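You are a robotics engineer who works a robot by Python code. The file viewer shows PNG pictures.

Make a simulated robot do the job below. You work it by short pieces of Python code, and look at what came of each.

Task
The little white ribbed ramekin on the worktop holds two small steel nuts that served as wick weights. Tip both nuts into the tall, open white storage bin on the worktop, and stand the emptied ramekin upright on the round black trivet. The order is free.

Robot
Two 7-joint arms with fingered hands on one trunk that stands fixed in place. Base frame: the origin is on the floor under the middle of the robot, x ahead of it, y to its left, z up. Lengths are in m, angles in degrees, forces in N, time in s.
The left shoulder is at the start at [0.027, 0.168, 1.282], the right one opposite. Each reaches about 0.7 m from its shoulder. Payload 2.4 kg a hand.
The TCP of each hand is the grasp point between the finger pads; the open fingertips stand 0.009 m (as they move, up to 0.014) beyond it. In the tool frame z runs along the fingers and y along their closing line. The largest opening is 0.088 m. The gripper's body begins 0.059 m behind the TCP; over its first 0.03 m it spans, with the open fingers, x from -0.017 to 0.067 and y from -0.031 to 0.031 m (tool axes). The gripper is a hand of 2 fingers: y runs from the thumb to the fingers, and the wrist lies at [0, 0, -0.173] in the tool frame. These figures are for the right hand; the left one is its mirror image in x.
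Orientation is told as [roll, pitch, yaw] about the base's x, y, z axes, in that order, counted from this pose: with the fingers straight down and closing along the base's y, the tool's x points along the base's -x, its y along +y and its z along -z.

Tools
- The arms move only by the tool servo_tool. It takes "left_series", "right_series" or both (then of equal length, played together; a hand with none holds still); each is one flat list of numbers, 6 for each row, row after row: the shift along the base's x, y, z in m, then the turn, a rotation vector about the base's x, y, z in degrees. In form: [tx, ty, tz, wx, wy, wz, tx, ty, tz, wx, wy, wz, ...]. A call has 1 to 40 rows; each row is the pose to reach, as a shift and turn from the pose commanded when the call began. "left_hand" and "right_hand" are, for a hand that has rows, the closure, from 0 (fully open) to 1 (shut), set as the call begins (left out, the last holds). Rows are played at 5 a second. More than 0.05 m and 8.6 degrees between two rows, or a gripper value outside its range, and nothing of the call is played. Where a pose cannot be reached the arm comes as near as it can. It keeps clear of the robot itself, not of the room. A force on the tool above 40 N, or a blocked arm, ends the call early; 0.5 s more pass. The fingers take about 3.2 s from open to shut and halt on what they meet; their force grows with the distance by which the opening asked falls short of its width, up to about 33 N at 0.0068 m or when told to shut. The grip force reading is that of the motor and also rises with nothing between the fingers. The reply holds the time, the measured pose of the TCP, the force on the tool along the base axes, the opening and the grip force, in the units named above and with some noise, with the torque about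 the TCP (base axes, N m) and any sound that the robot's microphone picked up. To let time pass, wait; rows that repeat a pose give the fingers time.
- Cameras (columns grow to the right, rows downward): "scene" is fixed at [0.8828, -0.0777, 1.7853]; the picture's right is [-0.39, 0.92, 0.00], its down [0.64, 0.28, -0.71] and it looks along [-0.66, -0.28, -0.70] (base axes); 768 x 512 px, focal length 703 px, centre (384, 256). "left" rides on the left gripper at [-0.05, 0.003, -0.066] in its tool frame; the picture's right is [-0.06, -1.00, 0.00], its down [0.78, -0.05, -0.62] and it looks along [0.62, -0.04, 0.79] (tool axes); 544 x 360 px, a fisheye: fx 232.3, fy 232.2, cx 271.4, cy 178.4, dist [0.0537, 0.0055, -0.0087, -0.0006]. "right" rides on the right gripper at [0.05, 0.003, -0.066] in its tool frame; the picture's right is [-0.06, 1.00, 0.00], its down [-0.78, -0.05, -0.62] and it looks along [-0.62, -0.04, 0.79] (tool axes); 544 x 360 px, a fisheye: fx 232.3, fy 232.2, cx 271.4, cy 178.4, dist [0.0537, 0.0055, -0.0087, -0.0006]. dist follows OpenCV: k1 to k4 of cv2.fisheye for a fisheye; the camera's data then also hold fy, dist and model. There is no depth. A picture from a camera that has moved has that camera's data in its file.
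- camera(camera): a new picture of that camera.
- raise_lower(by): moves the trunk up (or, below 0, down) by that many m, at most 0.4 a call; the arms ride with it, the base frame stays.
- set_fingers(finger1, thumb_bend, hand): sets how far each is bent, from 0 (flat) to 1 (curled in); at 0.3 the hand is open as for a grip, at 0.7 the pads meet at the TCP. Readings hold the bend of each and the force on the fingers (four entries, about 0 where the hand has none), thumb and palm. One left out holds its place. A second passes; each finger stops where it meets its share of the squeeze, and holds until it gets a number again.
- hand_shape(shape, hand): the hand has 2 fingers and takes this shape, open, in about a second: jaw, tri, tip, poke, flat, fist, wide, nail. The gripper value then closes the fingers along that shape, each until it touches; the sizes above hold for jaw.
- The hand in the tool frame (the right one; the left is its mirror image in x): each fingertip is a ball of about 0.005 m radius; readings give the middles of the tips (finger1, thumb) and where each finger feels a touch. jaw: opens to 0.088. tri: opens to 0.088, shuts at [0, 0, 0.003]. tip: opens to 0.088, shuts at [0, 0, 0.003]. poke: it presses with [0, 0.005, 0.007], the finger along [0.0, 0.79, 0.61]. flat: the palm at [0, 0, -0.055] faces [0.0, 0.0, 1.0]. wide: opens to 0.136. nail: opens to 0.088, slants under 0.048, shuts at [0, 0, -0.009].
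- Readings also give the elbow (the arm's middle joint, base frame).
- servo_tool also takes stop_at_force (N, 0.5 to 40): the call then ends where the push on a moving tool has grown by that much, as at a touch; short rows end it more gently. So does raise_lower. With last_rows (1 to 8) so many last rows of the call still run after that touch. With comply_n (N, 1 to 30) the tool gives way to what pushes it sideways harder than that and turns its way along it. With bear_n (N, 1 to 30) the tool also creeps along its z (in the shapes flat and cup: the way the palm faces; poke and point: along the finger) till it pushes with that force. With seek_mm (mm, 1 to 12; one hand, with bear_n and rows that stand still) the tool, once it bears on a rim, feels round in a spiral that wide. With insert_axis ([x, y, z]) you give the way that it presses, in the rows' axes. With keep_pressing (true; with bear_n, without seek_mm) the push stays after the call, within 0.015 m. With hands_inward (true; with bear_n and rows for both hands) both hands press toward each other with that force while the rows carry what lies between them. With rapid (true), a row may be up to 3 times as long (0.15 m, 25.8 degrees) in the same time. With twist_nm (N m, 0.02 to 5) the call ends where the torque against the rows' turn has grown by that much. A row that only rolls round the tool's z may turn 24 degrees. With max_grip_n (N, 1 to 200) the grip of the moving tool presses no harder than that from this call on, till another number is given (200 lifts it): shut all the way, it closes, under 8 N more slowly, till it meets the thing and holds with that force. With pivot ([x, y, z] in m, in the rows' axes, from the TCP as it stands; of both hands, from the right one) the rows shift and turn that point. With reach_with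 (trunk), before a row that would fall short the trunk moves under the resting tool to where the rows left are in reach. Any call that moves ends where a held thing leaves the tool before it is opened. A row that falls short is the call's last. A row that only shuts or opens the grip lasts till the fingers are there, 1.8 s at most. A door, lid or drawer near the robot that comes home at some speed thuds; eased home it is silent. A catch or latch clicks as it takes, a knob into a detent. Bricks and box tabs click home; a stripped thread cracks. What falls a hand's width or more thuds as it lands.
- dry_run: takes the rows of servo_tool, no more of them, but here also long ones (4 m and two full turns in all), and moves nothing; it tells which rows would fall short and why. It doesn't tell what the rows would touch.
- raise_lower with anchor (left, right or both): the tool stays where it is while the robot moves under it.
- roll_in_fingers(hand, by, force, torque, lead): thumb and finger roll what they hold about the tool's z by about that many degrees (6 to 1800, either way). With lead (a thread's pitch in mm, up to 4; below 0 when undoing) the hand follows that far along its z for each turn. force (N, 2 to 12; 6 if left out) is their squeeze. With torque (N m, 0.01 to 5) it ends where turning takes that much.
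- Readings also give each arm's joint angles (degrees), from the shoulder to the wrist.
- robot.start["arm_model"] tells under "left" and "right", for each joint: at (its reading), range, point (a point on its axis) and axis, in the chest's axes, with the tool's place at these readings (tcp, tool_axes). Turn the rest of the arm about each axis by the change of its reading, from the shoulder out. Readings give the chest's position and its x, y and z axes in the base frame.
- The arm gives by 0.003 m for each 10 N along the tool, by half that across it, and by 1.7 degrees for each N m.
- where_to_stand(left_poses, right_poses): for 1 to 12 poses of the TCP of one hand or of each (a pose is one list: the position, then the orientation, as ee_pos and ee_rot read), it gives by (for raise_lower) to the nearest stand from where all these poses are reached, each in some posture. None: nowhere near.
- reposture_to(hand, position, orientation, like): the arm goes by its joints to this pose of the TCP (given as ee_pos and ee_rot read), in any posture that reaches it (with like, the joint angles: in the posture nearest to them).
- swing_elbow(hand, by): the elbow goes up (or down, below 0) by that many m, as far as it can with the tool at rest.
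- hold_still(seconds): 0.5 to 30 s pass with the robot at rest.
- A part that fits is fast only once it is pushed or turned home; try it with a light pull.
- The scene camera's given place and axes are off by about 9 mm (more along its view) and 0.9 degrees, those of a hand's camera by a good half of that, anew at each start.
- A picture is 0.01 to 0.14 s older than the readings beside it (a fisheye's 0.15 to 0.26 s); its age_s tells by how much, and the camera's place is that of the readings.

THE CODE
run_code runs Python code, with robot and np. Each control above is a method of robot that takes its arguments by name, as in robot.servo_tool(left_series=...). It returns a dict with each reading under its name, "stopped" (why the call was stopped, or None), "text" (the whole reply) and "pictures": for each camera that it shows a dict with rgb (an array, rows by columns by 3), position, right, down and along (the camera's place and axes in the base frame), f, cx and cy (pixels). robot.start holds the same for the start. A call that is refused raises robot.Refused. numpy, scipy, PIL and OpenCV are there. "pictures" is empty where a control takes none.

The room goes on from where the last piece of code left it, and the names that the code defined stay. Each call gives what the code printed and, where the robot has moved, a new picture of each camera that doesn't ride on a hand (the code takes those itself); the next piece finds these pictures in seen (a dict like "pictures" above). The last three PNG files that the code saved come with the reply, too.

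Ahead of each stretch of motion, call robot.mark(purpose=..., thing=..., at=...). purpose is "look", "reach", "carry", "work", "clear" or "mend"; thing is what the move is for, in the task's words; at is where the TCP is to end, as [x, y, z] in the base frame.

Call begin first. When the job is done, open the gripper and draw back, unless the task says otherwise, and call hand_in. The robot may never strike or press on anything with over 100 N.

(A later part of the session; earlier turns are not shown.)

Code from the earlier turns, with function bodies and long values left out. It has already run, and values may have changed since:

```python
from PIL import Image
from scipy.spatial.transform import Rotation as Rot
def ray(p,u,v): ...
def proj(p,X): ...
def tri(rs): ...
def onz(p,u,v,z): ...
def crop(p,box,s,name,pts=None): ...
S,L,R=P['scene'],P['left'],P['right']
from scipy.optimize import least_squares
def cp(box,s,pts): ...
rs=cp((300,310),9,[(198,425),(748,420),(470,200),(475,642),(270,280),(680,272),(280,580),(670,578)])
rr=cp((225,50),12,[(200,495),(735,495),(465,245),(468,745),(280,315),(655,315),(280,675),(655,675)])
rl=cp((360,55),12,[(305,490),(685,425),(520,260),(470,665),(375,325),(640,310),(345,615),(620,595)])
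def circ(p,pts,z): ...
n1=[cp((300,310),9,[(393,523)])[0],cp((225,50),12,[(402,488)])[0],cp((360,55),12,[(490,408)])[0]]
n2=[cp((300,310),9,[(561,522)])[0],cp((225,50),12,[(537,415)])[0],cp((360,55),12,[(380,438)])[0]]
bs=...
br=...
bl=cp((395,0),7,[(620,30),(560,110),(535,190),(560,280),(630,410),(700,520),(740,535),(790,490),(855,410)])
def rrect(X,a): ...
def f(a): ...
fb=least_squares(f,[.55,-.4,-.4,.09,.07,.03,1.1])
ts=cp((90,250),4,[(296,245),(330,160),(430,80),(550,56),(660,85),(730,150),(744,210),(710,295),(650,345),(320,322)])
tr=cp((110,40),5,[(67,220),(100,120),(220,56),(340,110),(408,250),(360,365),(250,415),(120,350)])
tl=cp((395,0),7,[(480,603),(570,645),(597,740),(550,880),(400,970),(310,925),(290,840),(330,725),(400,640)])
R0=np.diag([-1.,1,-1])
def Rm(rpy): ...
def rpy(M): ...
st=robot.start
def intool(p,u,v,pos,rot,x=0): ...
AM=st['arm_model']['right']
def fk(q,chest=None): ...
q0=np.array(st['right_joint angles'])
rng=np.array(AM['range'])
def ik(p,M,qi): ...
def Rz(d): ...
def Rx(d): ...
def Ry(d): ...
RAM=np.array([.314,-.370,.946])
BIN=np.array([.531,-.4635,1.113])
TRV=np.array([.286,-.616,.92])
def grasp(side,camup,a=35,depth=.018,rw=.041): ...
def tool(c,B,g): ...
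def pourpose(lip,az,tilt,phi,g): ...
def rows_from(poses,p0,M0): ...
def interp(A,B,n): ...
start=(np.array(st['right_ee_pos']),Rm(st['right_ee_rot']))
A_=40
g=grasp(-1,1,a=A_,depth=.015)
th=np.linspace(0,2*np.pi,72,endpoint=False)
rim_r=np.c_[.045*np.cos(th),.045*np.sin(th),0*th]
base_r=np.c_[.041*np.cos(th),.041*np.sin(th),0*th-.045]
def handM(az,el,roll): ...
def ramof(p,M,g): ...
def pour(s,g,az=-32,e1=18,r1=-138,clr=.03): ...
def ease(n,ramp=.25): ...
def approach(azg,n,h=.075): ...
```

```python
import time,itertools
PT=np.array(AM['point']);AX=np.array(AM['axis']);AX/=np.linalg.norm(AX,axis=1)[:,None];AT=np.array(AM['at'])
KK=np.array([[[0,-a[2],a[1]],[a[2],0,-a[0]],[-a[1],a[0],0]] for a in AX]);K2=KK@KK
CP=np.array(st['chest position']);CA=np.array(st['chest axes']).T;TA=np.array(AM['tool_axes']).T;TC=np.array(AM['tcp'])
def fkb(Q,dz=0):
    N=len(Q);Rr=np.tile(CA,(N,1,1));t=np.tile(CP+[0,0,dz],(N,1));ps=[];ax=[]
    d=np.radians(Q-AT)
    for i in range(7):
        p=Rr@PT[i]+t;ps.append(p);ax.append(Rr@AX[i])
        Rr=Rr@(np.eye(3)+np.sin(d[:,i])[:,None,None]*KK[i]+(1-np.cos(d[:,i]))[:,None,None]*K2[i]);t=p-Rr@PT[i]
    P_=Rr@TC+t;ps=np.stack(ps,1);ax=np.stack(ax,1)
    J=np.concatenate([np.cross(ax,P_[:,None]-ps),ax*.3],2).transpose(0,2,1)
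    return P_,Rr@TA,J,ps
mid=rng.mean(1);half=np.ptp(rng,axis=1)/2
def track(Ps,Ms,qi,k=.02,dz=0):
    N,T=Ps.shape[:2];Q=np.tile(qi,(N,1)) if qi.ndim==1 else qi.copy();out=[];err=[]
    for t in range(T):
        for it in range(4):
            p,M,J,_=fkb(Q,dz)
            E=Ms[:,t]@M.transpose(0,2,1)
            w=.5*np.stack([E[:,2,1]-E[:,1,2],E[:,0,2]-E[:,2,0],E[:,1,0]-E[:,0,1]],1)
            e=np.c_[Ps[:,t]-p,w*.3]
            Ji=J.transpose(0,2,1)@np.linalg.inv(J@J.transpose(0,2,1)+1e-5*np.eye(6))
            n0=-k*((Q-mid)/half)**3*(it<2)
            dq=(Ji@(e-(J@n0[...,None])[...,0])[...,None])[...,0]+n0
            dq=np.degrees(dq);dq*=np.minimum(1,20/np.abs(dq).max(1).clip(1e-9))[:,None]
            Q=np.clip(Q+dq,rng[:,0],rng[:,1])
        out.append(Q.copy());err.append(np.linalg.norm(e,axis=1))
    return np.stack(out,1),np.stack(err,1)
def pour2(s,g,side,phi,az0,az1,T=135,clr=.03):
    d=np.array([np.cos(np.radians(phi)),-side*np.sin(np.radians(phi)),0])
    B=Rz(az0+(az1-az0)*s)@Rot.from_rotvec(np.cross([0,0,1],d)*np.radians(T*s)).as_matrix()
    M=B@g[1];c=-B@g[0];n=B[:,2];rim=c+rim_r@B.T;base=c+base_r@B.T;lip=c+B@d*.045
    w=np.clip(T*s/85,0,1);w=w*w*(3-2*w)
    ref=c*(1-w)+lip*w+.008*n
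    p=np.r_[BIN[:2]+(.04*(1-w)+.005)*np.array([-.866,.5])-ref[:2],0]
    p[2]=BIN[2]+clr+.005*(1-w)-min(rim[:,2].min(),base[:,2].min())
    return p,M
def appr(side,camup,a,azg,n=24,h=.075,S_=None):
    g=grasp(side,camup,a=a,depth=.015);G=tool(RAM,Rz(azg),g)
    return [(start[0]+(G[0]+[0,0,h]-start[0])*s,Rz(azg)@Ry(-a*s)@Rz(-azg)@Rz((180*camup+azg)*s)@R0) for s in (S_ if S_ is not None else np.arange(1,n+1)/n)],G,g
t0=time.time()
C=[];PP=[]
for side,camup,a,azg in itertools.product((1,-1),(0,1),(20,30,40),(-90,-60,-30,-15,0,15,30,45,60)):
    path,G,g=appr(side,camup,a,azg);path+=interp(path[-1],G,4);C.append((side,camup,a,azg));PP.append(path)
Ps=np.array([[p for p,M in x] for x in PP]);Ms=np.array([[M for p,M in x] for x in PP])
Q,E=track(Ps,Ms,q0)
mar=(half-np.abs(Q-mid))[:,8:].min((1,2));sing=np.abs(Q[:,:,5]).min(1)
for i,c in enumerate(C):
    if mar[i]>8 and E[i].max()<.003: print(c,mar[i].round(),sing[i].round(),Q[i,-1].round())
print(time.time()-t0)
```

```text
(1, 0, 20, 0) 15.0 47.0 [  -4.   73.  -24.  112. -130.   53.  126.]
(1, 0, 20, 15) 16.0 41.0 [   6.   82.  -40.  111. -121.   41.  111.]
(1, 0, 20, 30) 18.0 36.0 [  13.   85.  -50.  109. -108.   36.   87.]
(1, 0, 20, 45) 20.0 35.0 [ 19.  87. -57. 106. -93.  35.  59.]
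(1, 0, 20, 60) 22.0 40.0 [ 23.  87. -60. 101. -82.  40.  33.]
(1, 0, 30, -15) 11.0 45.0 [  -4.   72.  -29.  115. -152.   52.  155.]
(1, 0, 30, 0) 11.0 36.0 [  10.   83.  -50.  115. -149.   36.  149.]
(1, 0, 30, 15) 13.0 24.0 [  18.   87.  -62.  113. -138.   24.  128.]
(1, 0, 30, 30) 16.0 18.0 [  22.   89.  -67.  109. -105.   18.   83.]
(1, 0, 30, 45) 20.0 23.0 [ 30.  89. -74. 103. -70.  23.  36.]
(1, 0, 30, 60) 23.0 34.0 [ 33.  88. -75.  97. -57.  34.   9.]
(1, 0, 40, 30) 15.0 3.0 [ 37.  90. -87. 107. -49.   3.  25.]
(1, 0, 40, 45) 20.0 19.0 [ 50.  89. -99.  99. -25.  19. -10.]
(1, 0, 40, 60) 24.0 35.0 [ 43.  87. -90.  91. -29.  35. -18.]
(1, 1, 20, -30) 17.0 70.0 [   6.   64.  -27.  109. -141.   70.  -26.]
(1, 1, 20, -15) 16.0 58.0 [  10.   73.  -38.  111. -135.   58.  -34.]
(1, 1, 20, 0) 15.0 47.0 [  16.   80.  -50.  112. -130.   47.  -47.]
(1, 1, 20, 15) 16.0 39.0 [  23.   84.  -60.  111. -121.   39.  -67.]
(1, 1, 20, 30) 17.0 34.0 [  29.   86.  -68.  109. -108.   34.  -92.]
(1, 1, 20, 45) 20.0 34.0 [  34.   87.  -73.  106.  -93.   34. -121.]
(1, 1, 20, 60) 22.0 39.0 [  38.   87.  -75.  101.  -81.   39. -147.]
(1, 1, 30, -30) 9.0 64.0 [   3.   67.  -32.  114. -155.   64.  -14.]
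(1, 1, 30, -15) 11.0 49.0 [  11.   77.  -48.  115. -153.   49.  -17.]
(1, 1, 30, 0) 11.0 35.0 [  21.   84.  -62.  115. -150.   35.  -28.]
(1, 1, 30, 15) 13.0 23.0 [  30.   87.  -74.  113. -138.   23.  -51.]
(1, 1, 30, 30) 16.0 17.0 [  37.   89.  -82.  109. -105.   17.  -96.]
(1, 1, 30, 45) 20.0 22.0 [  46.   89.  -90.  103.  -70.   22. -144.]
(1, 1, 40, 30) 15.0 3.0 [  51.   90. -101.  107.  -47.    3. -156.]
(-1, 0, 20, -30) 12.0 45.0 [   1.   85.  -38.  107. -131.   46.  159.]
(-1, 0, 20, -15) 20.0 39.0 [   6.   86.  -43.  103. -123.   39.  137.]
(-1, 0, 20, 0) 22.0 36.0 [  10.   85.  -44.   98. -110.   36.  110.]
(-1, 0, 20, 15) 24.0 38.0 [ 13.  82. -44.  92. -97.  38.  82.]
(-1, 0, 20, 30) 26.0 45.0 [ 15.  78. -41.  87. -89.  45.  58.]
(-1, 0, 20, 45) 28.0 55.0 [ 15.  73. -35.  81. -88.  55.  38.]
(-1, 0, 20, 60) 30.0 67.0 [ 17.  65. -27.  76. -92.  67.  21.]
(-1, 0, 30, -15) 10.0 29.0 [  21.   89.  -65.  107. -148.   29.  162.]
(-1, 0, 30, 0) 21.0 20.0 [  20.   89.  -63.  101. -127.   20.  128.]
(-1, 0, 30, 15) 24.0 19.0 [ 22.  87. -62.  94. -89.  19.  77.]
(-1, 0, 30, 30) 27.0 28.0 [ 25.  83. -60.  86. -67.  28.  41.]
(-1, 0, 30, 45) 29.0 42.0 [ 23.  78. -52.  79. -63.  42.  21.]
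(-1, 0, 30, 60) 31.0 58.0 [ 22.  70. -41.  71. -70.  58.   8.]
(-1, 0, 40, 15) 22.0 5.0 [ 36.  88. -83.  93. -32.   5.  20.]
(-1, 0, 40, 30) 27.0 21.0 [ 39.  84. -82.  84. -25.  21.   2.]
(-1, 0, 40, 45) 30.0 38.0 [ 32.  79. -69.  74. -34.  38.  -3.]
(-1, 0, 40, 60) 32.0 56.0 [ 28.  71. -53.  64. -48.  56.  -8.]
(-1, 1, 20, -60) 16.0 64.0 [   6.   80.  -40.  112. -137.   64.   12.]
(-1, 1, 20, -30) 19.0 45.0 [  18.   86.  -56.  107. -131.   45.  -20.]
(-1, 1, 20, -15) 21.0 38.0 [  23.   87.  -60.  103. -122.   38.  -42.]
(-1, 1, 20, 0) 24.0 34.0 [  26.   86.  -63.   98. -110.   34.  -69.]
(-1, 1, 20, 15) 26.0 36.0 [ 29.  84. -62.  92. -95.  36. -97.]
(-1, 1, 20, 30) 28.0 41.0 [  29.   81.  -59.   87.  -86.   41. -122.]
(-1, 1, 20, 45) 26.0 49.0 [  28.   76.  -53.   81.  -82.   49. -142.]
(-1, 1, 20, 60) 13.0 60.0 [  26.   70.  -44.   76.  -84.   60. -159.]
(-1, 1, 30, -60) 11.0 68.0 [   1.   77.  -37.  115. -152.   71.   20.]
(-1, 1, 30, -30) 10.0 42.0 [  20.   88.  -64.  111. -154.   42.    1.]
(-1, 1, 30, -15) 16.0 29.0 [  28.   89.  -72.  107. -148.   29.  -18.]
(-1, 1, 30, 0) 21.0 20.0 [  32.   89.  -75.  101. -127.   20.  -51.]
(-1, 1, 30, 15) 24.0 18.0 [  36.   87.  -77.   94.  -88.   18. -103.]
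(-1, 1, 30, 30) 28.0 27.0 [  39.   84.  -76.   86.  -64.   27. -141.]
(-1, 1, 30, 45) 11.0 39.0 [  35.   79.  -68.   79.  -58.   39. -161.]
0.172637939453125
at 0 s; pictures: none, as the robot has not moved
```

```python
def rest(side,camup,a,azg,phi,az0,az1,azp):
    g=grasp(side,camup,a=a,depth=.015);G=tool(RAM,Rz(azg),g)
    pr=[pour2(s,g,side,phi,az0,az1) for s in np.linspace(0,1,19)]
    up=tool(RAM+[.03,-.02,.2],Rz((azg+az0)/2),g)
    ov=tool(TRV+[0.04,0.04,.23],Rz(azp),g);pl=tool(TRV+[0,0,.045],Rz(azp),g)
    return interp(G,up,6)+interp(up,pr[0],5)+pr[1:]+pr[-2::-1]+interp(pr[0],ov,7)+interp(ov,pl,6)
t0=time.time()
Qg={c:Q[i,-1] for i,c in enumerate(C)}
C2=[];PP=[]
for c in [(1,1,20,0),(1,1,20,15),(1,1,30,10-10),(1,1,30,15),(-1,1,20,-30),(-1,1,20,-15),(-1,0,20,0),(-1,0,30,0),(-1,0,20,15),(1,0,20,30)]:
    side=c[0]
    for phi,az0,d,azp in itertools.product((45,70,90),(-50,-30,-10,10),(0,25,50,75),(-70,-45,-20)):
        cc=c+(phi,az0,-30-side*d,azp);C2.append(cc);PP.append(rest(*cc))
Ps=np.array([[p for p,M in x] for x in PP]);Ms=np.array([[M for p,M in x] for x in PP])
Q2,E2=track(Ps,Ms,np.array([Qg[c[:4]] for c in C2]))
mar=(half-np.abs(Q2-mid)).min((1,2));sing=np.abs(Q2[:,:,5]).min(1);el=Q2[:,:,3].min(1)-12;tot=np.abs(np.diff(Q2,axis=1)).sum((1,2))
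sc=np.minimum(np.minimum(mar*1.3,sing),el)-100*(E2.max(1)>.003)-tot/500
for key in ((1,1),(-1,1),(-1,0),(1,0)):
    idx=[i for i in np.argsort(-sc) if C2[i][:2]==key][:8]
    for i in idx: print(C2[i],sc[i].round(),mar[i].round(),sing[i].round(),el[i].round(),tot[i].round(),Q2[i,28].round(),Q2[i,-1].round())
print(time.time()-t0)
```

```text
(1, 1, 30, 15, 90, -10, -55, -70) 23.0 20.0 28.0 39.0 1207.0 [ 34.  27.  35.  58. -44.  45. -93.] [  41.   75.  -67.   59. -119.   47.  -20.]
(1, 1, 30, 15, 90, -10, -55, -45) 23.0 20.0 28.0 39.0 1214.0 [ 34.  27.  35.  58. -44.  45. -93.] [  39.   83.  -73.   68. -106.   30.  -44.]
(1, 1, 30, 15, 90, -30, -55, -70) 22.0 19.0 29.0 46.0 1243.0 [ 35.  26.  37.  58. -47.  46. -91.] [  44.   75.  -71.   59. -118.   46.  -20.]
(1, 1, 30, 15, 70, -30, -80, -70) 22.0 19.0 29.0 27.0 1246.0 [ 33.  31.  33.  60. -54.  41. -66.] [  46.   75.  -73.   59. -117.   46.  -19.]
(1, 1, 30, 0, 70, -50, -80, -70) 22.0 19.0 39.0 36.0 1279.0 [ 34.  29.  37.  60. -60.  43. -64.] [  45.   75.  -73.   59. -117.   46.  -19.]
(1, 1, 30, 0, 90, -10, -55, -70) 22.0 19.0 38.0 39.0 1211.0 [ 36.  25.  39.  58. -50.  47. -90.] [  37.   75.  -61.   59. -120.   48.  -21.]
(1, 1, 30, 15, 90, -30, -55, -45) 22.0 19.0 29.0 46.0 1274.0 [ 35.  26.  37.  58. -47.  46. -91.] [  42.   83.  -77.   68. -106.   30.  -44.]
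(1, 1, 30, 15, 70, -30, -80, -45) 22.0 19.0 29.0 27.0 1275.0 [ 33.  31.  33.  60. -54.  41. -66.] [  44.   84.  -79.   68. -106.   29.  -44.]
(-1, 1, 20, -15, 45, -30, -30, -70) -102.0 0.0 41.0 19.0 1113.0 [  91.   32.  -92.   31. -164.  115. -118.] [ 41.  84. -78.  56. -88.  41. -43.]
(-1, 1, 20, -15, 45, -30, -30, -45) -102.0 0.0 40.0 19.0 1125.0 [  91.   32.  -92.   31. -164.  115. -118.] [ 40.  80. -76.  43. -66.  40. -90.]
(-1, 1, 20, -15, 45, -30, -30, -20) -102.0 0.0 41.0 13.0 1140.0 [  91.   32.  -92.   31. -164.  115. -118.] [  37.   72.  -57.   25.  -63.   54. -131.]
(-1, 1, 20, -15, 45, -30, -5, -70) -102.0 0.0 41.0 18.0 1146.0 [  89.   29.  -99.   30. -164.  115. -125.] [ 44.  84. -81.  56. -88.  41. -43.]
(-1, 1, 20, -30, 45, -30, -30, -70) -102.0 0.0 41.0 19.0 1151.0 [  91.   32.  -91.   31. -164.  115. -118.] [ 41.  84. -77.  56. -88.  41. -43.]
(-1, 1, 20, -15, 45, -30, -5, -45) -102.0 0.0 39.0 18.0 1160.0 [  89.   29.  -99.   30. -164.  115. -125.] [ 42.  80. -79.  43. -65.  39. -90.]
(-1, 1, 20, -30, 45, -30, -30, -45) -102.0 0.0 40.0 19.0 1162.0 [  91.   32.  -91.   31. -164.  115. -118.] [ 40.  80. -75.  43. -66.  40. -90.]
(-1, 1, 20, -15, 90, -30, -5, -70) -102.0 0.0 37.0 29.0 1170.0 [  88.   25. -147.   41. -164.  100.  -64.] [  77.   84. -121.   56.  -80.   37.  -43.]
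(-1, 0, 20, 15, 45, -30, -30, -70) -102.0 0.0 40.0 19.0 1149.0 [  91.   32.  -90.   31. -164.  115.   62.] [ 40.  84. -76.  56. -89.  42. 137.]
(-1, 0, 20, 15, 45, -30, -30, -45) -102.0 0.0 40.0 19.0 1159.0 [  91.   32.  -90.   31. -164.  115.   62.] [ 39.  80. -74.  43. -67.  40.  90.]
(-1, 0, 30, 0, 90, -50, -5, -70) -102.0 0.0 24.0 40.0 1165.0 [  97.   30. -147.   60. -164.  100.  118.] [  81.   87. -125.   67. -109.   31.  164.]
(-1, 0, 20, 15, 45, -30, -30, -20) -102.0 0.0 40.0 13.0 1172.0 [  91.   32.  -90.   31. -164.  115.   62.] [ 36.  71. -54.  25. -65.  54.  49.]
(-1, 0, 20, 0, 45, -30, -30, -70) -102.0 0.0 39.0 19.0 1175.0 [  91.   32.  -90.   31. -164.  115.   62.] [ 40.  84. -76.  56. -89.  42. 137.]
(-1, 0, 30, 0, 90, -30, -5, -70) -102.0 0.0 23.0 48.0 1179.0 [  97.   30. -147.   60. -164.  100.  118.] [  84.   87. -129.   67. -108.   31.  164.]
(-1, 0, 20, 15, 45, -30, -5, -70) -102.0 0.0 40.0 18.0 1182.0 [  89.   29.  -98.   30. -164.  115.   55.] [ 43.  84. -80.  56. -88.  41. 137.]
(-1, 0, 20, 0, 45, -30, -30, -45) -102.0 0.0 39.0 19.0 1185.0 [  91.   32.  -90.   31. -164.  115.   62.] [ 39.  80. -74.  43. -67.  40.  90.]
(1, 0, 20, 30, 90, -10, -80, -70) 17.0 16.0 34.0 29.0 1466.0 [ 38.  11.  50.  68. -59.  44.  72.] [  41.   70.  -55.   46. -108.   55.  140.]
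(1, 0, 20, 30, 90, -10, -80, -45) 17.0 16.0 34.0 29.0 1490.0 [ 38.  11.  50.  68. -59.  44.  72.] [ 36.  78. -61.  58. -94.  45. 116.]
(1, 0, 20, 30, 90, -10, -80, -20) 17.0 16.0 34.0 29.0 1531.0 [ 38.  11.  50.  68. -59.  44.  72.] [ 34.  83. -67.  60. -73.  39.  79.]
(1, 0, 20, 30, 90, -30, -55, -70) 16.0 14.0 39.0 26.0 1239.0 [ 45.  30.  42.  38. -54.  67.  84.] [  40.   70.  -54.   46. -109.   55.  139.]
(1, 0, 20, 30, 90, -30, -55, -45) 16.0 14.0 39.0 26.0 1271.0 [ 45.  30.  42.  38. -54.  67.  84.] [ 35.  78. -60.  58. -94.  45. 116.]
(1, 0, 20, 30, 90, -30, -55, -20) 16.0 14.0 39.0 26.0 1343.0 [ 45.  30.  42.  38. -54.  67.  84.] [ 34.  83. -66.  60. -73.  39.  79.]
(1, 0, 20, 30, 90, -30, -80, -70) 16.0 14.0 28.0 34.0 1497.0 [ 38.  11.  50.  68. -58.  44.  72.] [  42.   70.  -58.   46. -107.   55.  140.]
(1, 0, 20, 30, 90, -30, -80, -45) 16.0 14.0 28.0 37.0 1527.0 [ 38.  11.  50.  68. -58.  44.  72.] [ 38.  79. -64.  58. -93.  44. 116.]
3.357653856277466
at 0 s; pictures: none, as the robot has not moved
```

```python
side,a_,azg,phi,az0,az1,azp=1,30,8,90,-20,-58,-60
path,G,g=appr(1,1,a_,azg,n=10);path+=[G]
pr=[pour2(s,g,side,phi,az0,az1,T=140) for s in np.linspace(0,1,9)]
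path+=[tool(RAM+[.03,-.02,.2],Rz((azg+az0)/2),g)]+pr+pr[-3::-2]+[tool(TRV+[0.04,0.04,.23],Rz(azp),g),tool(TRV+[0,0,.045],Rz(azp),g)]
print(robot.dry_run(right_series=rows_from(path,*start))['text'])
for p,M in pr: print(p.round(3),'z',M[:,2].round(2),'cam',(p+M@[.067,0,-.07]).round(3),'wrist',(p+M@[0,0,-.173]).round(3))
```

```text
right hand would fall short: row 20, 21, 22, 27 (row 20: joint 1 at its end (1 is at the shoulder); short by 0.006 m and 4.0 degrees; another posture of the arm reaches the last pose; with reach_with the robot looks for a place from which the rows are in reach)
right fingertips at the last pose, as now bent (base frame): [[0.279, -0.62, 0.948], [0.364, -0.57, 0.949]]
[ 0.506 -0.402  1.178] z [ 0.47 -0.17 -0.87] cam [ 0.528 -0.41   1.272] wrist [ 0.425 -0.373  1.328]
[ 0.517 -0.397  1.201] z [ 0.56  0.03 -0.83] cam [ 0.526 -0.432  1.29 ] wrist [ 0.42  -0.402  1.344]
[ 0.535 -0.396  1.218] z [ 0.68  0.19 -0.71] cam [ 0.528 -0.454  1.295] wrist [ 0.417 -0.428  1.34 ]
[ 0.55  -0.404  1.228] z [ 0.8   0.29 -0.53] cam [ 0.527 -0.478  1.285] wrist [ 0.412 -0.453  1.319]
[ 0.555 -0.421  1.231] z [ 0.9   0.32 -0.3 ] cam [ 0.517 -0.504  1.263] wrist [ 0.399 -0.476  1.282]
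[ 0.545 -0.442  1.228] z [ 0.96  0.28 -0.04] cam [ 0.497 -0.526  1.232] wrist [ 0.379 -0.49   1.235]
[ 0.527 -0.461  1.23 ] z [0.96 0.18 0.22] cam [ 0.474 -0.539  1.206] wrist [ 0.361 -0.492  1.191]
[ 0.505 -0.477  1.224] z [0.88 0.04 0.47] cam [ 0.455 -0.543  1.173] wrist [ 0.352 -0.483  1.143]
[ 0.483 -0.488  1.21 ] z [ 0.74 -0.13  0.66] cam [ 0.444 -0.54   1.138] wrist [ 0.356 -0.466  1.095]
at 0 s; pictures: scene
```

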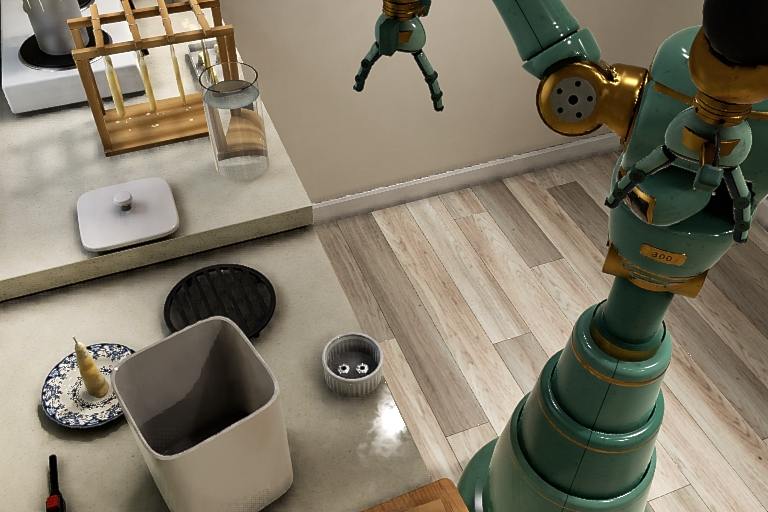

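```python
pre=(G[0]+[-.01,0,.13],G[1])
for qi in ([10,75,-30,120,-120,55,-60],[20,80,-40,120,-120,55,-60],[5,65,-15,120,-120,55,-60]):
    qp,e=ik(*pre,np.array(qi,float));print(qp.round(),e,fk(qp)[2][3])
    pth=interp(pre,G,6)+rest(1,1,a_,azg,phi,az0,az1,azp)
    Qx,Ex=track(np.array([[p for p,M in pth]]),np.array([[M for p,M in pth]]),qp,k=0)
    print(Qx[0].min(0).round(),Qx[0].max(0).round(),Ex.max())
qp,e=ik(*pre,np.array([15,75,-32,120,-120,55,-60.]));print(qp)
for s in np.linspace(0,1,9):
    p,M,pts=fk(q0+(qp-q0)*s);print(p.round(3),M[:,2].round(2),pts[3].round(2))
print(pre[0],rpy(pre[1]))
```

```text
[  20.  108.  -49.  131. -119.   31.  -48.] 0.012564958980093377 [ 0.0227 -0.4296  1.3494]
[  16.   19.  -58.   57. -145.   29.  -87.] [ 67. 104.  48. 130. -64.  90. -29.] 9.697165703077927e-08
[  26.  107.  -53.  131. -118.   34.  -50.] 0.00987999691905175 [ 0.0174 -0.4316  1.3405]
[  21.   21.  -64.   57. -145.   29.  -89.] [ 69. 103.  45. 129. -59.  89. -28.] 4.895779714648792e-08
[ -28.   55.   33.  131. -120.   78.  -79.] 0.014840078932434055 [-0.0232 -0.3966  1.1449]
[ -28.   18.  -30.   57. -135.   49.  -87.] [ 65.  83.  52. 129. -69.  93. -31.] 2.0191508117739146e-07
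[  22.6602  107.8879  -50.4521  131.4648 -118.5833   32.2273  -49.1551]
[ 0.221 -0.344  1.347] [ 0.  0. -1.] [-0.03 -0.35  1.47]
[ 0.239 -0.373  1.308] [ 0.05 -0.07 -1.  ] [-0.02 -0.37  1.46]
[ 0.254 -0.396  1.269] [ 0.1  -0.14 -0.99] [-0.01 -0.38  1.45]
[ 0.268 -0.411  1.23 ] [ 0.15 -0.19 -0.97] [-0.01 -0.39  1.43]
[ 0.279 -0.416  1.191] [ 0.22 -0.21 -0.95] [-0.   -0.4   1.41]
[ 0.289 -0.411  1.154] [ 0.29 -0.2  -0.94] [ 0.   -0.41  1.4 ]
[ 0.297 -0.395  1.119] [ 0.37 -0.15 -0.92] [ 0.01 -0.42  1.38]
[ 0.3   -0.367  1.087] [ 0.44 -0.06 -0.9 ] [ 0.02 -0.43  1.36]
[ 0.298 -0.329  1.061] [ 0.5   0.07 -0.87] [ 0.02 -0.43  1.35]
[ 0.2983 -0.3294  1.061 ] [   0.   30. -172.]
at 0 s; pictures: none, as the robot has not moved
```

```python
def ik_el(p,M,qi,ez):
    def f(q):
        a,B,pts=fk(q);return np.r_[(a-p)*1000,Rot.from_matrix(B@M.T).as_rotvec()*300,(pts[3][2]-ez)*300]
    s=least_squares(f,qi,bounds=(rng[:,0],rng[:,1]));return s.x,np.linalg.norm(s.fun)
pre=(G[0]+[-.005,0,.115],G[1])
qp,e=ik_el(*pre,np.array([-10,65,10,130,-120,70,-70.]),1.19);print(qp,e)
ok=e<1
for s in np.linspace(0,1,9):
    p,M,pts=fk(q0+(qp-q0)*s);print(p.round(3),M[:,2].round(2),pts[3].round(2))
    ok&=p[2]>1.02 and rrect(p[None],fb.x)[0]>.08
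print(ok)
if ok:
    robot.mark(purpose='reach',thing='ramekin',at=[float(x) for x in G[0]])
    r=robot.reposture_to(hand='right',position=[float(x) for x in pre[0]],orientation=[float(x) for x in rpy(pre[1])],like=[float(x) for x in qp])
    print(r['text'])
def snap(c,name=None,s=2):
    r=robot.camera(camera=c);p=r['pictures'][c]
    if name:
        im=Image.fromarray(p['rgb']);im.resize((im.width*s,im.height*s),Image.BICUBIC).save(name)
    return p
time.sleep(.4)
R1=snap('right','r1.png')
```

```text
[ -39.3444   65.123    32.7738  129.4475 -119.7032   64.8267  -72.6668] 1.873000023206902e-13
[ 0.221 -0.344  1.347] [ 0.  0. -1.] [-0.03 -0.35  1.47]
[ 0.255 -0.346  1.3  ] [-0.01 -0.03 -1.  ] [ 0.01 -0.38  1.45]
[ 0.282 -0.342  1.251] [ 0.02 -0.04 -1.  ] [ 0.04 -0.4   1.42]
[ 0.302 -0.334  1.204] [ 0.07 -0.01 -1.  ] [ 0.06 -0.42  1.38]
[ 0.316 -0.324  1.161] [ 0.14  0.03 -0.99] [ 0.06 -0.43  1.33]
[ 0.322 -0.316  1.123] [ 0.22  0.08 -0.97] [ 0.06 -0.44  1.29]
[ 0.323 -0.313  1.091] [ 0.31  0.11 -0.94] [ 0.04 -0.44  1.25]
[ 0.317 -0.317  1.066] [ 0.41  0.11 -0.91] [ 0.01 -0.43  1.22]
[ 0.303 -0.329  1.046] [ 0.5   0.07 -0.87] [-0.02 -0.42  1.19]
True
time_s: 3.7
left_ee_pos: [0.3921, -0.0376, 1.4107]
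left_ee_rot: [0.1, 0.1, 0.1]
left_ft_force: [0.9, 0.4, 0.7]
left_wrist_torque: [0.0, 0.02, 0.02]
left_width: 0.088
left_grip_force: 0.1
left_shape: jaw
left_bend: [0.3, 0.3]
left_finger forces: [0.1, 0.0, 0.0, 0.0, 0.0, 0.0]
left_fingertips: [[0.0001, 0.0494, 0.0034], [0.0007, -0.05, 0.0032]]
left_joint angles: [136.1, -7.9, -105.1, 33.0, -47.3, 115.3, -45.1]
left_elbow: [0.2224, 0.1029, 1.4621]
right_ee_pos: [0.3029, -0.3288, 1.0455]
right_ee_rot: [-0.3, 30.1, -172.1]
right_ft_force: [-1.0, -0.6, 0.6]
right_wrist_torque: [0.0, 0.02, -0.01]
right_width: 0.0881
right_grip_force: 0.0
right_shape: jaw
right_bend: [0.3, 0.3]
right_finger forces: [0.0, 0.1, 0.0, 0.0, 0.0, 0.0]
right_fingertips: [[-0.0004, 0.0486, 0.0041], [-0.0006, -0.05, 0.0034]]
right_joint angles: [-39.0, 64.3, 32.8, 130.6, -120.3, 65.7, -72.2]
right_elbow: [-0.0246, -0.4184, 1.1858]
trunk travel left (down, up): [-0.511, 0.339]
chest position: [0.0097, -0.0012, 1.2806]
chest axes: [[0.9996, 0.0, -0.0297], [0.0, 1.0, 0.0019], [0.0297, -0.0019, 0.9996]]
at 4 s; pictures: scene, r1.png
```

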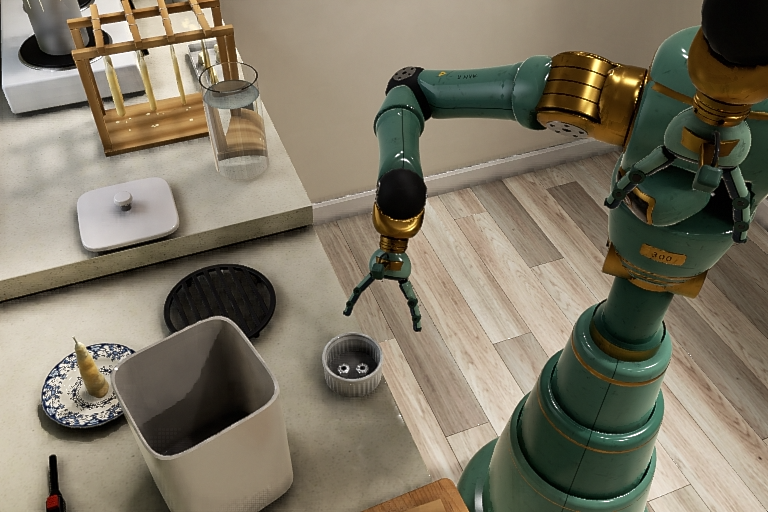

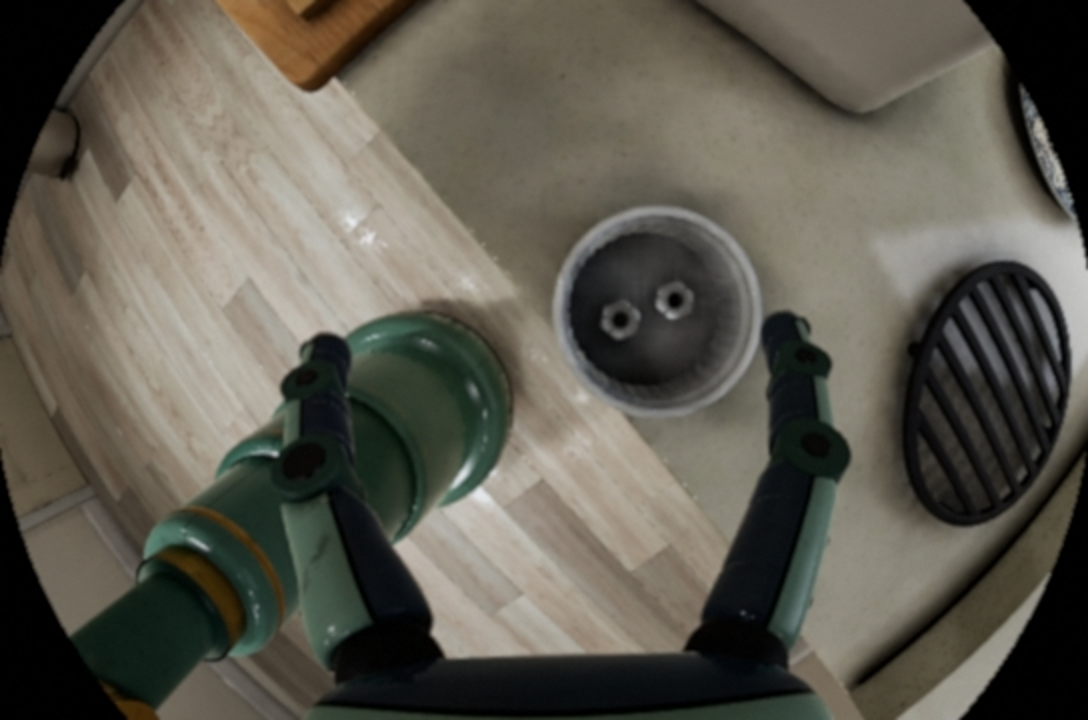

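```python
r1=r;S1=seen['scene']
cur=(np.array(r['right_ee_pos']),Rm(r['right_ee_rot']))
path=[G,tool(RAM+[.03,-.02,.2],Rz((azg+az0)/2),g)]+pr+pr[-3::-2]+[tool(TRV+[0.04,0.04,.23],Rz(azp),g),tool(TRV+[0,0,.045],Rz(azp),g)]
print(robot.dry_run(right_series=rows_from(path,*cur))['text'])
crop(R1,(265,92,393,220),8,'a.png',proj(R1,RAM+rim_r))
crop(R1,(435,120,544,275),7,'b.png',proj(R1,TRV+rim_r*.087/.045))
tips=cur[0]+np.array(r['right_fingertips'])@cur[1].T
crop(S1,(325,240,445,360),8,'c.png',proj(S1,tips))
print(proj(R1,tips),proj(S1,tips))
```

```text
every row is in reach
right fingertips at the last pose, as now bent (base frame): [[0.28, -0.622, 0.947], [0.366, -0.572, 0.948]]
[[390.9472 161.7352]
 [148.7484 176.0794]] [[347.9068 313.3536]
 [416.9671 326.8777]]
at 4 s; pictures: scene, a.png, b.png, c.png
```

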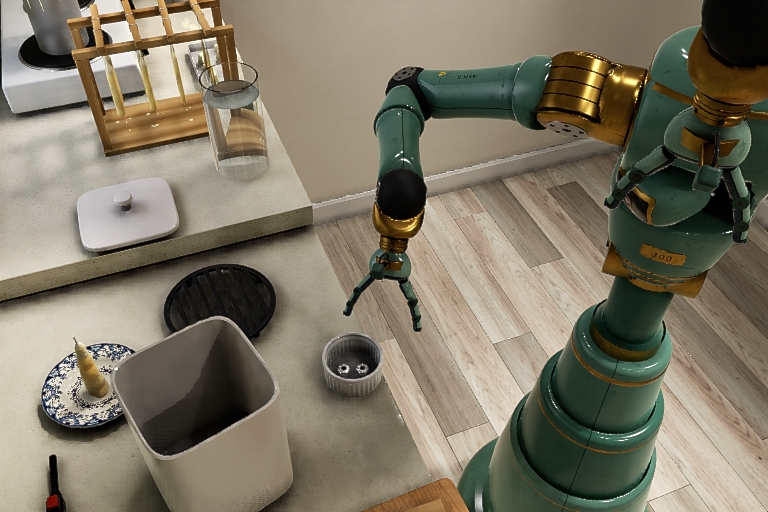

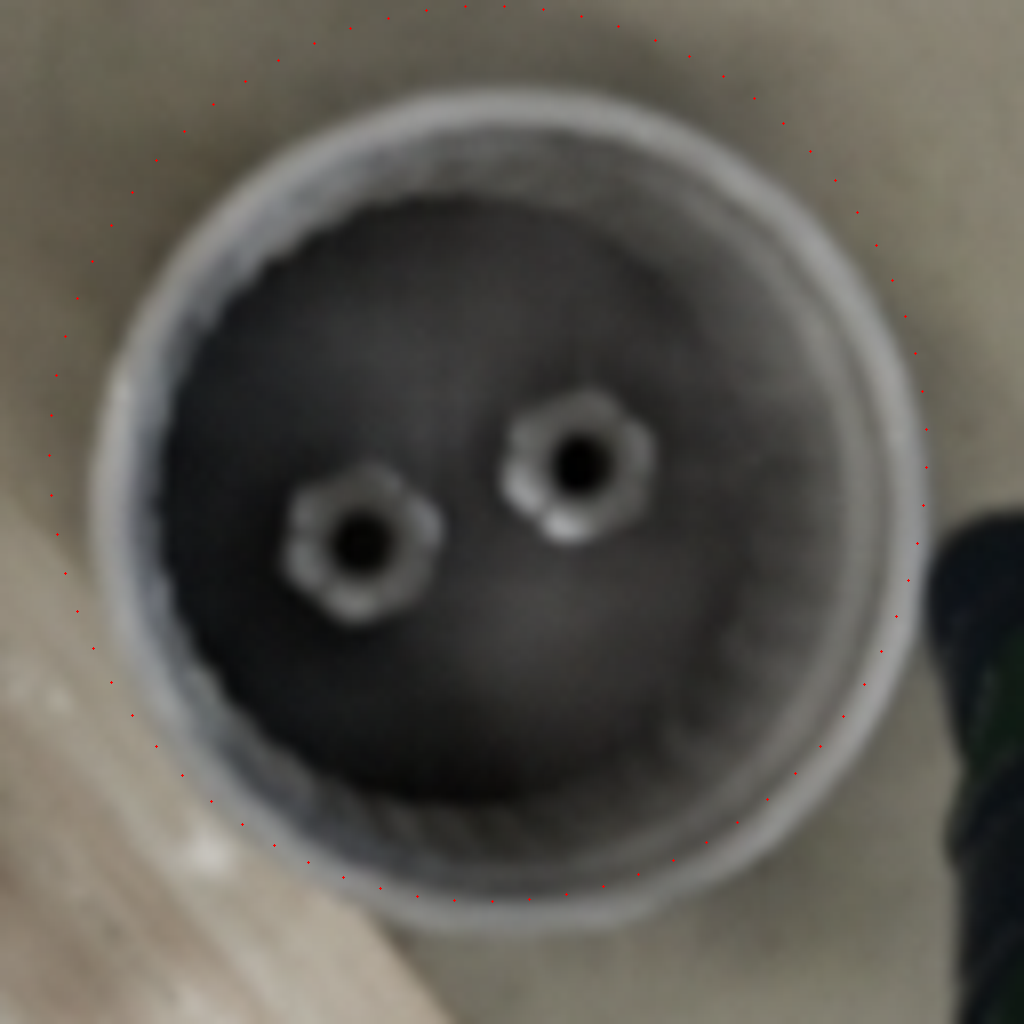

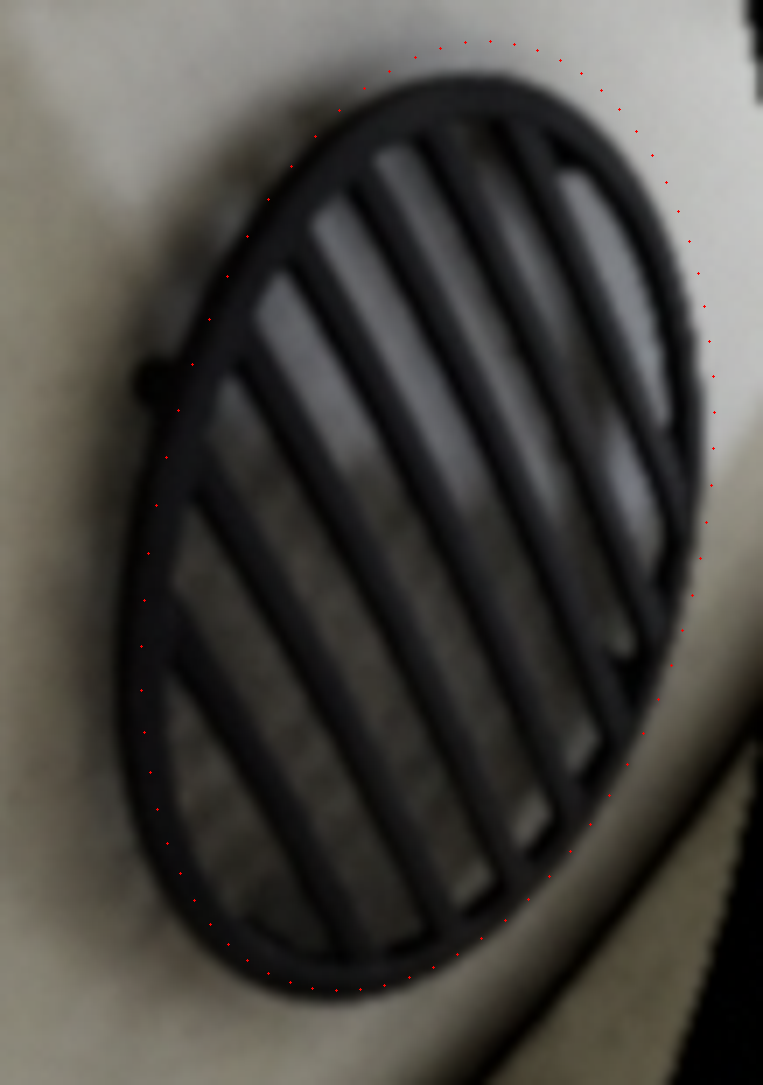

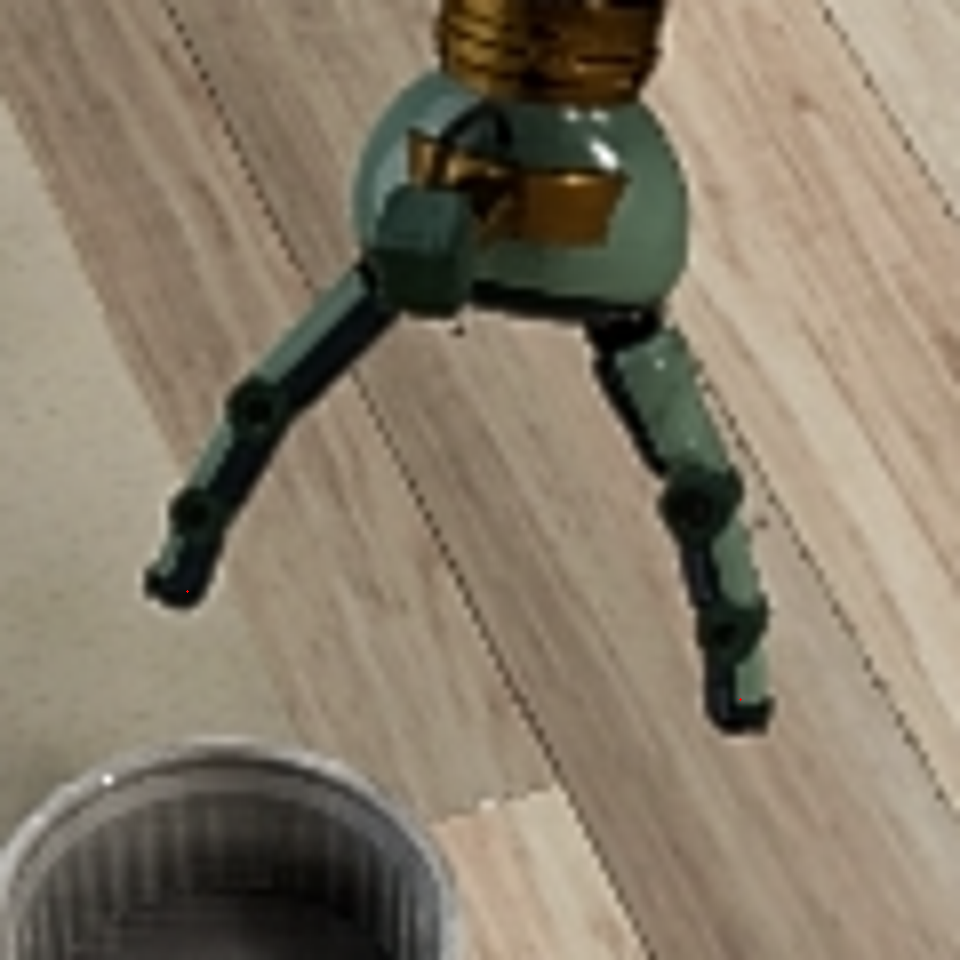

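```python
def adj(p,e):
    q=dict(p);A=np.c_[p['right'],p['down'],p['along']]
    q['position']=p['position']+A@e[:3];B=A@Rot.from_rotvec(e[3:6]).as_matrix()
    q['right'],q['down'],q['along']=B.T;return q
def tipsof(rd,h): return np.array(rd[h+'_ee_pos'])+np.array([[0,.049,.0035],[0,-.05,.0033]])@Rm(rd[h+'_ee_rot']).T
rr1=cp((265,92),8,[(88,505),(930,500),(520,86),(510,936),(212,213),(805,213),(210,800),(810,808)])
tr1=cp((435,120),7,[(475,75),(600,130),(680,270),(706,430),(670,680),(560,880),(420,985),(330,1003),(210,940)])
nn=[n1+cp((265,92),8,[(580,465)]),n2+cp((265,92),8,[(361,543)])]
ts1=cp((325,240),8,[(181,582),(735,708)]);ts0=cp((340,0),8,[(152,700),(786,858)]);tsl=cp((590,90),6,[(900,878),(135,672)])
def res(x):
    eS,eR,eL=x[:6],x[6:12],x[12:18];ram=x[18:22];tv=x[22:26];bn=x[26:33];N=x[33:39].reshape(2,3)
    s,ra,rb,l=adj(S,eS),adj(R,eR),adj(R1,eR),adj(L,eL)
    o=[eS[:3]/.007,eS[3:]/.011,eR[:3]/.004,eR[3:]/.006,eL[:3]/.004,eL[3:]/.006]
    o+=[(proj(s,tipsof(r1,'right'))-ts1).ravel()/.8,(proj(s,tipsof(st,'right'))-ts0).ravel()/1,(proj(s,tipsof(st,'left'))-tsl).ravel()/1.2]
    o+=[(proj(rb,tipsof(r1,'right'))-[(392.7,168.7),(162.3,179.3)]).ravel()/2.5,(proj(l,tipsof(st,'left'))-[(148.7,163.2),(403.7,176.2)]).ravel()/2.5]
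    def cr(p,pts,c,w):
        X=np.array([onz(p,u,v,c[2]) for u,v in pts]);return (np.hypot(X[:,0]-c[0],X[:,1]-c[1])-c[3])/w
    o+=[cr(s,rs,ram,.0015),cr(ra,rr,ram,.002),cr(l,rl,ram,.002),cr(rb,rr1,ram,.001)]
    o+=[cr(s,ts,tv,.005),cr(ra,tr,tv,.004),cr(l,tl,tv,.005),cr(rb,tr1,tv,.004)]
    o+=[rrect(np.array([onz(p,u,v,bn[6]) for u,v in pts]),bn)/.004 for p,pts in ((s,bs),(ra,br),(l,bl))]
    for k in range(2):
        o+=[(proj(p,N[k])[0]-q)/.7 for p,q in zip((s,ra,l,rb),nn[k])]
    return np.concatenate(o)
x0=np.r_[np.zeros(18),RAM,.045,TRV,.087,fb.x,.32,-.383,.917,.308,-.358,.917]
BA=least_squares(res,x0,x_scale=.01);x=BA.x;sd=np.sqrt(np.diag(np.linalg.inv(BA.jac.T@BA.jac)))
print('rms',np.sqrt(np.mean(BA.fun**2)));print(BA.fun[:38].round(1))
for nm,sl in (('S',slice(0,6)),('R',slice(6,12)),('L',slice(12,18)),('ram',slice(18,22)),('trivet',slice(22,26)),('bin',slice(26,33)),('nuts',slice(33,39))): print(nm,x[sl],sd[sl])
s_=adj(S,x[:6])
for z in [.89,.895,.9,.905]:
    print(z,'base',[np.hypot(*(onz(s_,u,v,z)[:2]-x[18:20])).round(4) for u,v in cp((300,310),9,[(480,782),(350,755),(620,750),(255,675),(710,655)])])
print('foot',tri([ray(s_,*cp((90,250),4,[(665,343)])[0]),ray(adj(R1,x[6:12]),*cp((435,120),7,[(150,382)])[0]),ray(adj(L,x[12:18]),*cp((395,0),7,[(328,705)])[0])]))
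```

```text
rms 9.023357038037828
[ -2.4   1.9  -2.4   1.2   1.3  -2.6  -0.5  -0.4  -1.7  -0.   -0.4  -0.1
  -1.    0.    0.6  -1.2   1.6  -0.1   2.4  -1.4   0.8  -1.8  82.3  23.7
 -73.6 -15.9  -9.5  -3.   -3.   -1.8  -1.3  -0.7  -0.8  -0.1   0.2   0.1
  -0.6  -0.1]
S [-0.017   0.0131 -0.0169  0.013   0.0138 -0.0286] [0.0032 0.0024 0.0021 0.0027 0.0034 0.0029]
R [-0.002  -0.0018 -0.0069 -0.0002 -0.0023 -0.0008] [0.0009 0.0009 0.0011 0.0029 0.0032 0.0042]
L [-0.0041  0.0001  0.0026 -0.0074  0.0098 -0.0004] [0.0009 0.0008 0.0012 0.0032 0.0027 0.0034]
ram [ 0.3106 -0.3728  0.9421  0.0458] [0.0006 0.0006 0.0015 0.0003]
trivet [ 0.283  -0.6263  0.9151  0.0899] [0.0016 0.0026 0.003  0.001 ]
bin [ 0.5377 -0.4678 -0.4905  0.0789  0.0778  0.0302  1.1066] [0.0012 0.0016 0.0242 0.0013 0.0012 0.0044 0.0017]
nuts [ 0.3166 -0.3854  0.9127  0.3046 -0.3595  0.913 ] [0.0007 0.0009 0.0022 0.0007 0.0008 0.0022]
0.89 base [np.float64(0.037), np.float64(0.0377), np.float64(0.0395), np.float64(0.0404), np.float64(0.0422)]
0.895 base [np.float64(0.0405), np.float64(0.0406), np.float64(0.0422), np.float64(0.0416), np.float64(0.0431)]
0.9 base [np.float64(0.044), np.float64(0.0436), np.float64(0.045), np.float64(0.0431), np.float64(0.0442)]
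0.905 base [np.float64(0.0475), np.float64(0.0467), np.float64(0.048), np.float64(0.0449), np.float64(0.0457)]
foot (array([ 0.3064, -0.549 ,  0.8959]), [0.0001, 0.0004, 0.0006])
at 4 s; pictures: none, as the robot has not moved
```

```python
ts0=ts0[::-1]
BA=least_squares(res,x0,x_scale=.01);x=BA.x;sd=np.sqrt(np.diag(np.linalg.inv(BA.jac.T@BA.jac)))
print('rms',np.sqrt(np.mean(BA.fun**2)));print(BA.fun[:38].round(1))
for nm,sl in (('S',slice(0,6)),('R',slice(6,12)),('L',slice(12,18)),('ram',slice(18,22)),('trivet',slice(22,26)),('bin',slice(26,33)),('nuts',slice(33,39))): print(nm,x[sl],sd[sl])
s_=adj(S,x[:6])
for z in [.89,.895,.9,.905]:
    print(z,'base',[np.hypot(*(onz(s_,u,v,z)[:2]-x[18:20])).round(4) for u,v in cp((300,310),9,[(480,782),(350,755),(620,750),(255,675),(710,655)])])
print('foot',tri([ray(s_,*cp((90,250),4,[(665,343)])[0]),ray(adj(R1,x[6:12]),*cp((435,120),7,[(150,382)])[0]),ray(adj(L,x[12:18]),*cp((395,0),7,[(328,705)])[0])]))
```

```text
rms 0.4706539951921247
[-1.  -0.8  1.3 -0.6  0.6 -1.4 -0.7 -0.4 -1.5 -0.1  0.1 -0.1 -0.9  0.1
  0.7 -0.8  1.3  0.9  0.1  0.   0.8 -0.6 -0.  -0.2 -0.2 -0.2 -0.7 -0.2
  0.2  0.1 -0.7 -0.7 -0.9 -0.1 -0.2  0.3 -0.6 -0.5]
S [-0.0071 -0.0059  0.0093 -0.007   0.0061 -0.0155] [0.003  0.0022 0.002  0.0026 0.0033 0.0029]
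R [-0.0027 -0.0017 -0.006  -0.0006  0.0009 -0.0006] [0.0009 0.0009 0.0011 0.0029 0.0033 0.0042]
L [-0.0037  0.0004  0.0028 -0.0046  0.0075  0.0055] [0.0009 0.0008 0.0012 0.0032 0.0027 0.0034]
ram [ 0.3104 -0.3719  0.9449  0.045 ] [0.0006 0.0006 0.0016 0.0003]
trivet [ 0.2832 -0.6212  0.9195  0.0883] [0.0016 0.0026 0.003  0.001 ]
bin [ 0.5301 -0.4633 -0.5091  0.0762  0.0758  0.0296  1.1133] [0.0012 0.0016 0.025  0.0012 0.0012 0.0045 0.0017]
nuts [ 0.3164 -0.3845  0.9156  0.3045 -0.3591  0.9153] [0.0007 0.0009 0.0022 0.0007 0.0008 0.0023]
0.89 base [np.float64(0.0339), np.float64(0.0355), np.float64(0.0367), np.float64(0.0396), np.float64(0.0402)]
0.895 base [np.float64(0.0373), np.float64(0.0381), np.float64(0.0393), np.float64(0.0405), np.float64(0.041)]
0.9 base [np.float64(0.0406), np.float64(0.0408), np.float64(0.042), np.float64(0.0417), np.float64(0.0421)]
0.905 base [np.float64(0.044), np.float64(0.0437), np.float64(0.0448), np.float64(0.0431), np.float64(0.0434)]
foot (array([ 0.3063, -0.5446,  0.901 ]), [0.0008, 0.0006, 0.0013])
at 4 s; pictures: none, as the robot has not moved
```

```python
eS,eR,eL=x[:6],x[6:12],x[12:18]
RAM=x[18:21].copy();TRV=x[22:25].copy();BIN=np.array([x[26],x[27],x[32]]);BN=x[26:33].copy()
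g=grasp(1,1,a=30,depth=.015,rw=.0405);G=tool(RAM,Rz(azg),g);print(G[0])
cmd=pre
def show(r):
    print('t',r['time_s'],'stopped',r['stopped'])
    for l in r['text'].split('\n'):
        if not l.startswith(('left_','chest','trunk','time')): print(' ',l)
def go(poses,**kw):
    global cmd,r
    r=robot.servo_tool(right_series=rows_from(poses,*cmd),**kw)
    cmd=poses[-1] if not r['stopped'] else (np.array(r['right_ee_pos']),Rm(r['right_ee_rot']))
    show(r);return r
def line(A,B,n,ramp=.3):
    w=Rot.from_matrix(B[1]@A[1].T).as_rotvec()
    return [(A[0]+(B[0]-A[0])*s,Rot.from_rotvec(w*s).as_matrix()@A[1]) for s in ease(n,ramp)]
robot.mark(purpose='reach',thing='ramekin',at=[float(v) for v in G[0]])
go(line(cmd,(G[0]+[0,0,.036],G[1]),11),right_hand=.73)
time.sleep(.3)
R2=adj(snap('right'),eR);S2=adj(snap('scene'),eS)
crop(R2,(150,20,544,360),3,'a.png',proj(R2,RAM+rim_r))
crop(S2,(310,280,440,410),8,'b.png',proj(S2,RAM+rim_r))
```

```text
[ 0.3048 -0.3318  0.9299]
t 6.2 stopped None
  right_ee_pos: [0.3052, -0.3311, 0.967]
  right_ee_rot: [-0.2, 30.0, -172.2]
  right_ft_force: [0.0, -0.6, 0.0]
  right_wrist_torque: [0.0, 0.0, 0.02]
  right_width: 0.0219
  right_grip_force: 0.1
  right_shape: jaw
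  right_bend: [0.6, 0.6]
  right_finger forces: [0.1, 0.0, 0.0, 0.0, 0.0, 0.1]
  right_fingertips: [[0.0004, 0.0168, 0.0044], [0.0, -0.0172, 0.0033]]
  right_joint angles: [-33.5, 62.3, 13.3, 120.9, -130.8, 52.7, -72.9]
  right_elbow: [-0.0181, -0.4114, 1.1681]
  right joints allow a turn about the tool's z of: [310.0, -120.0]
at 6 s; pictures: scene, a.png, b.png
```

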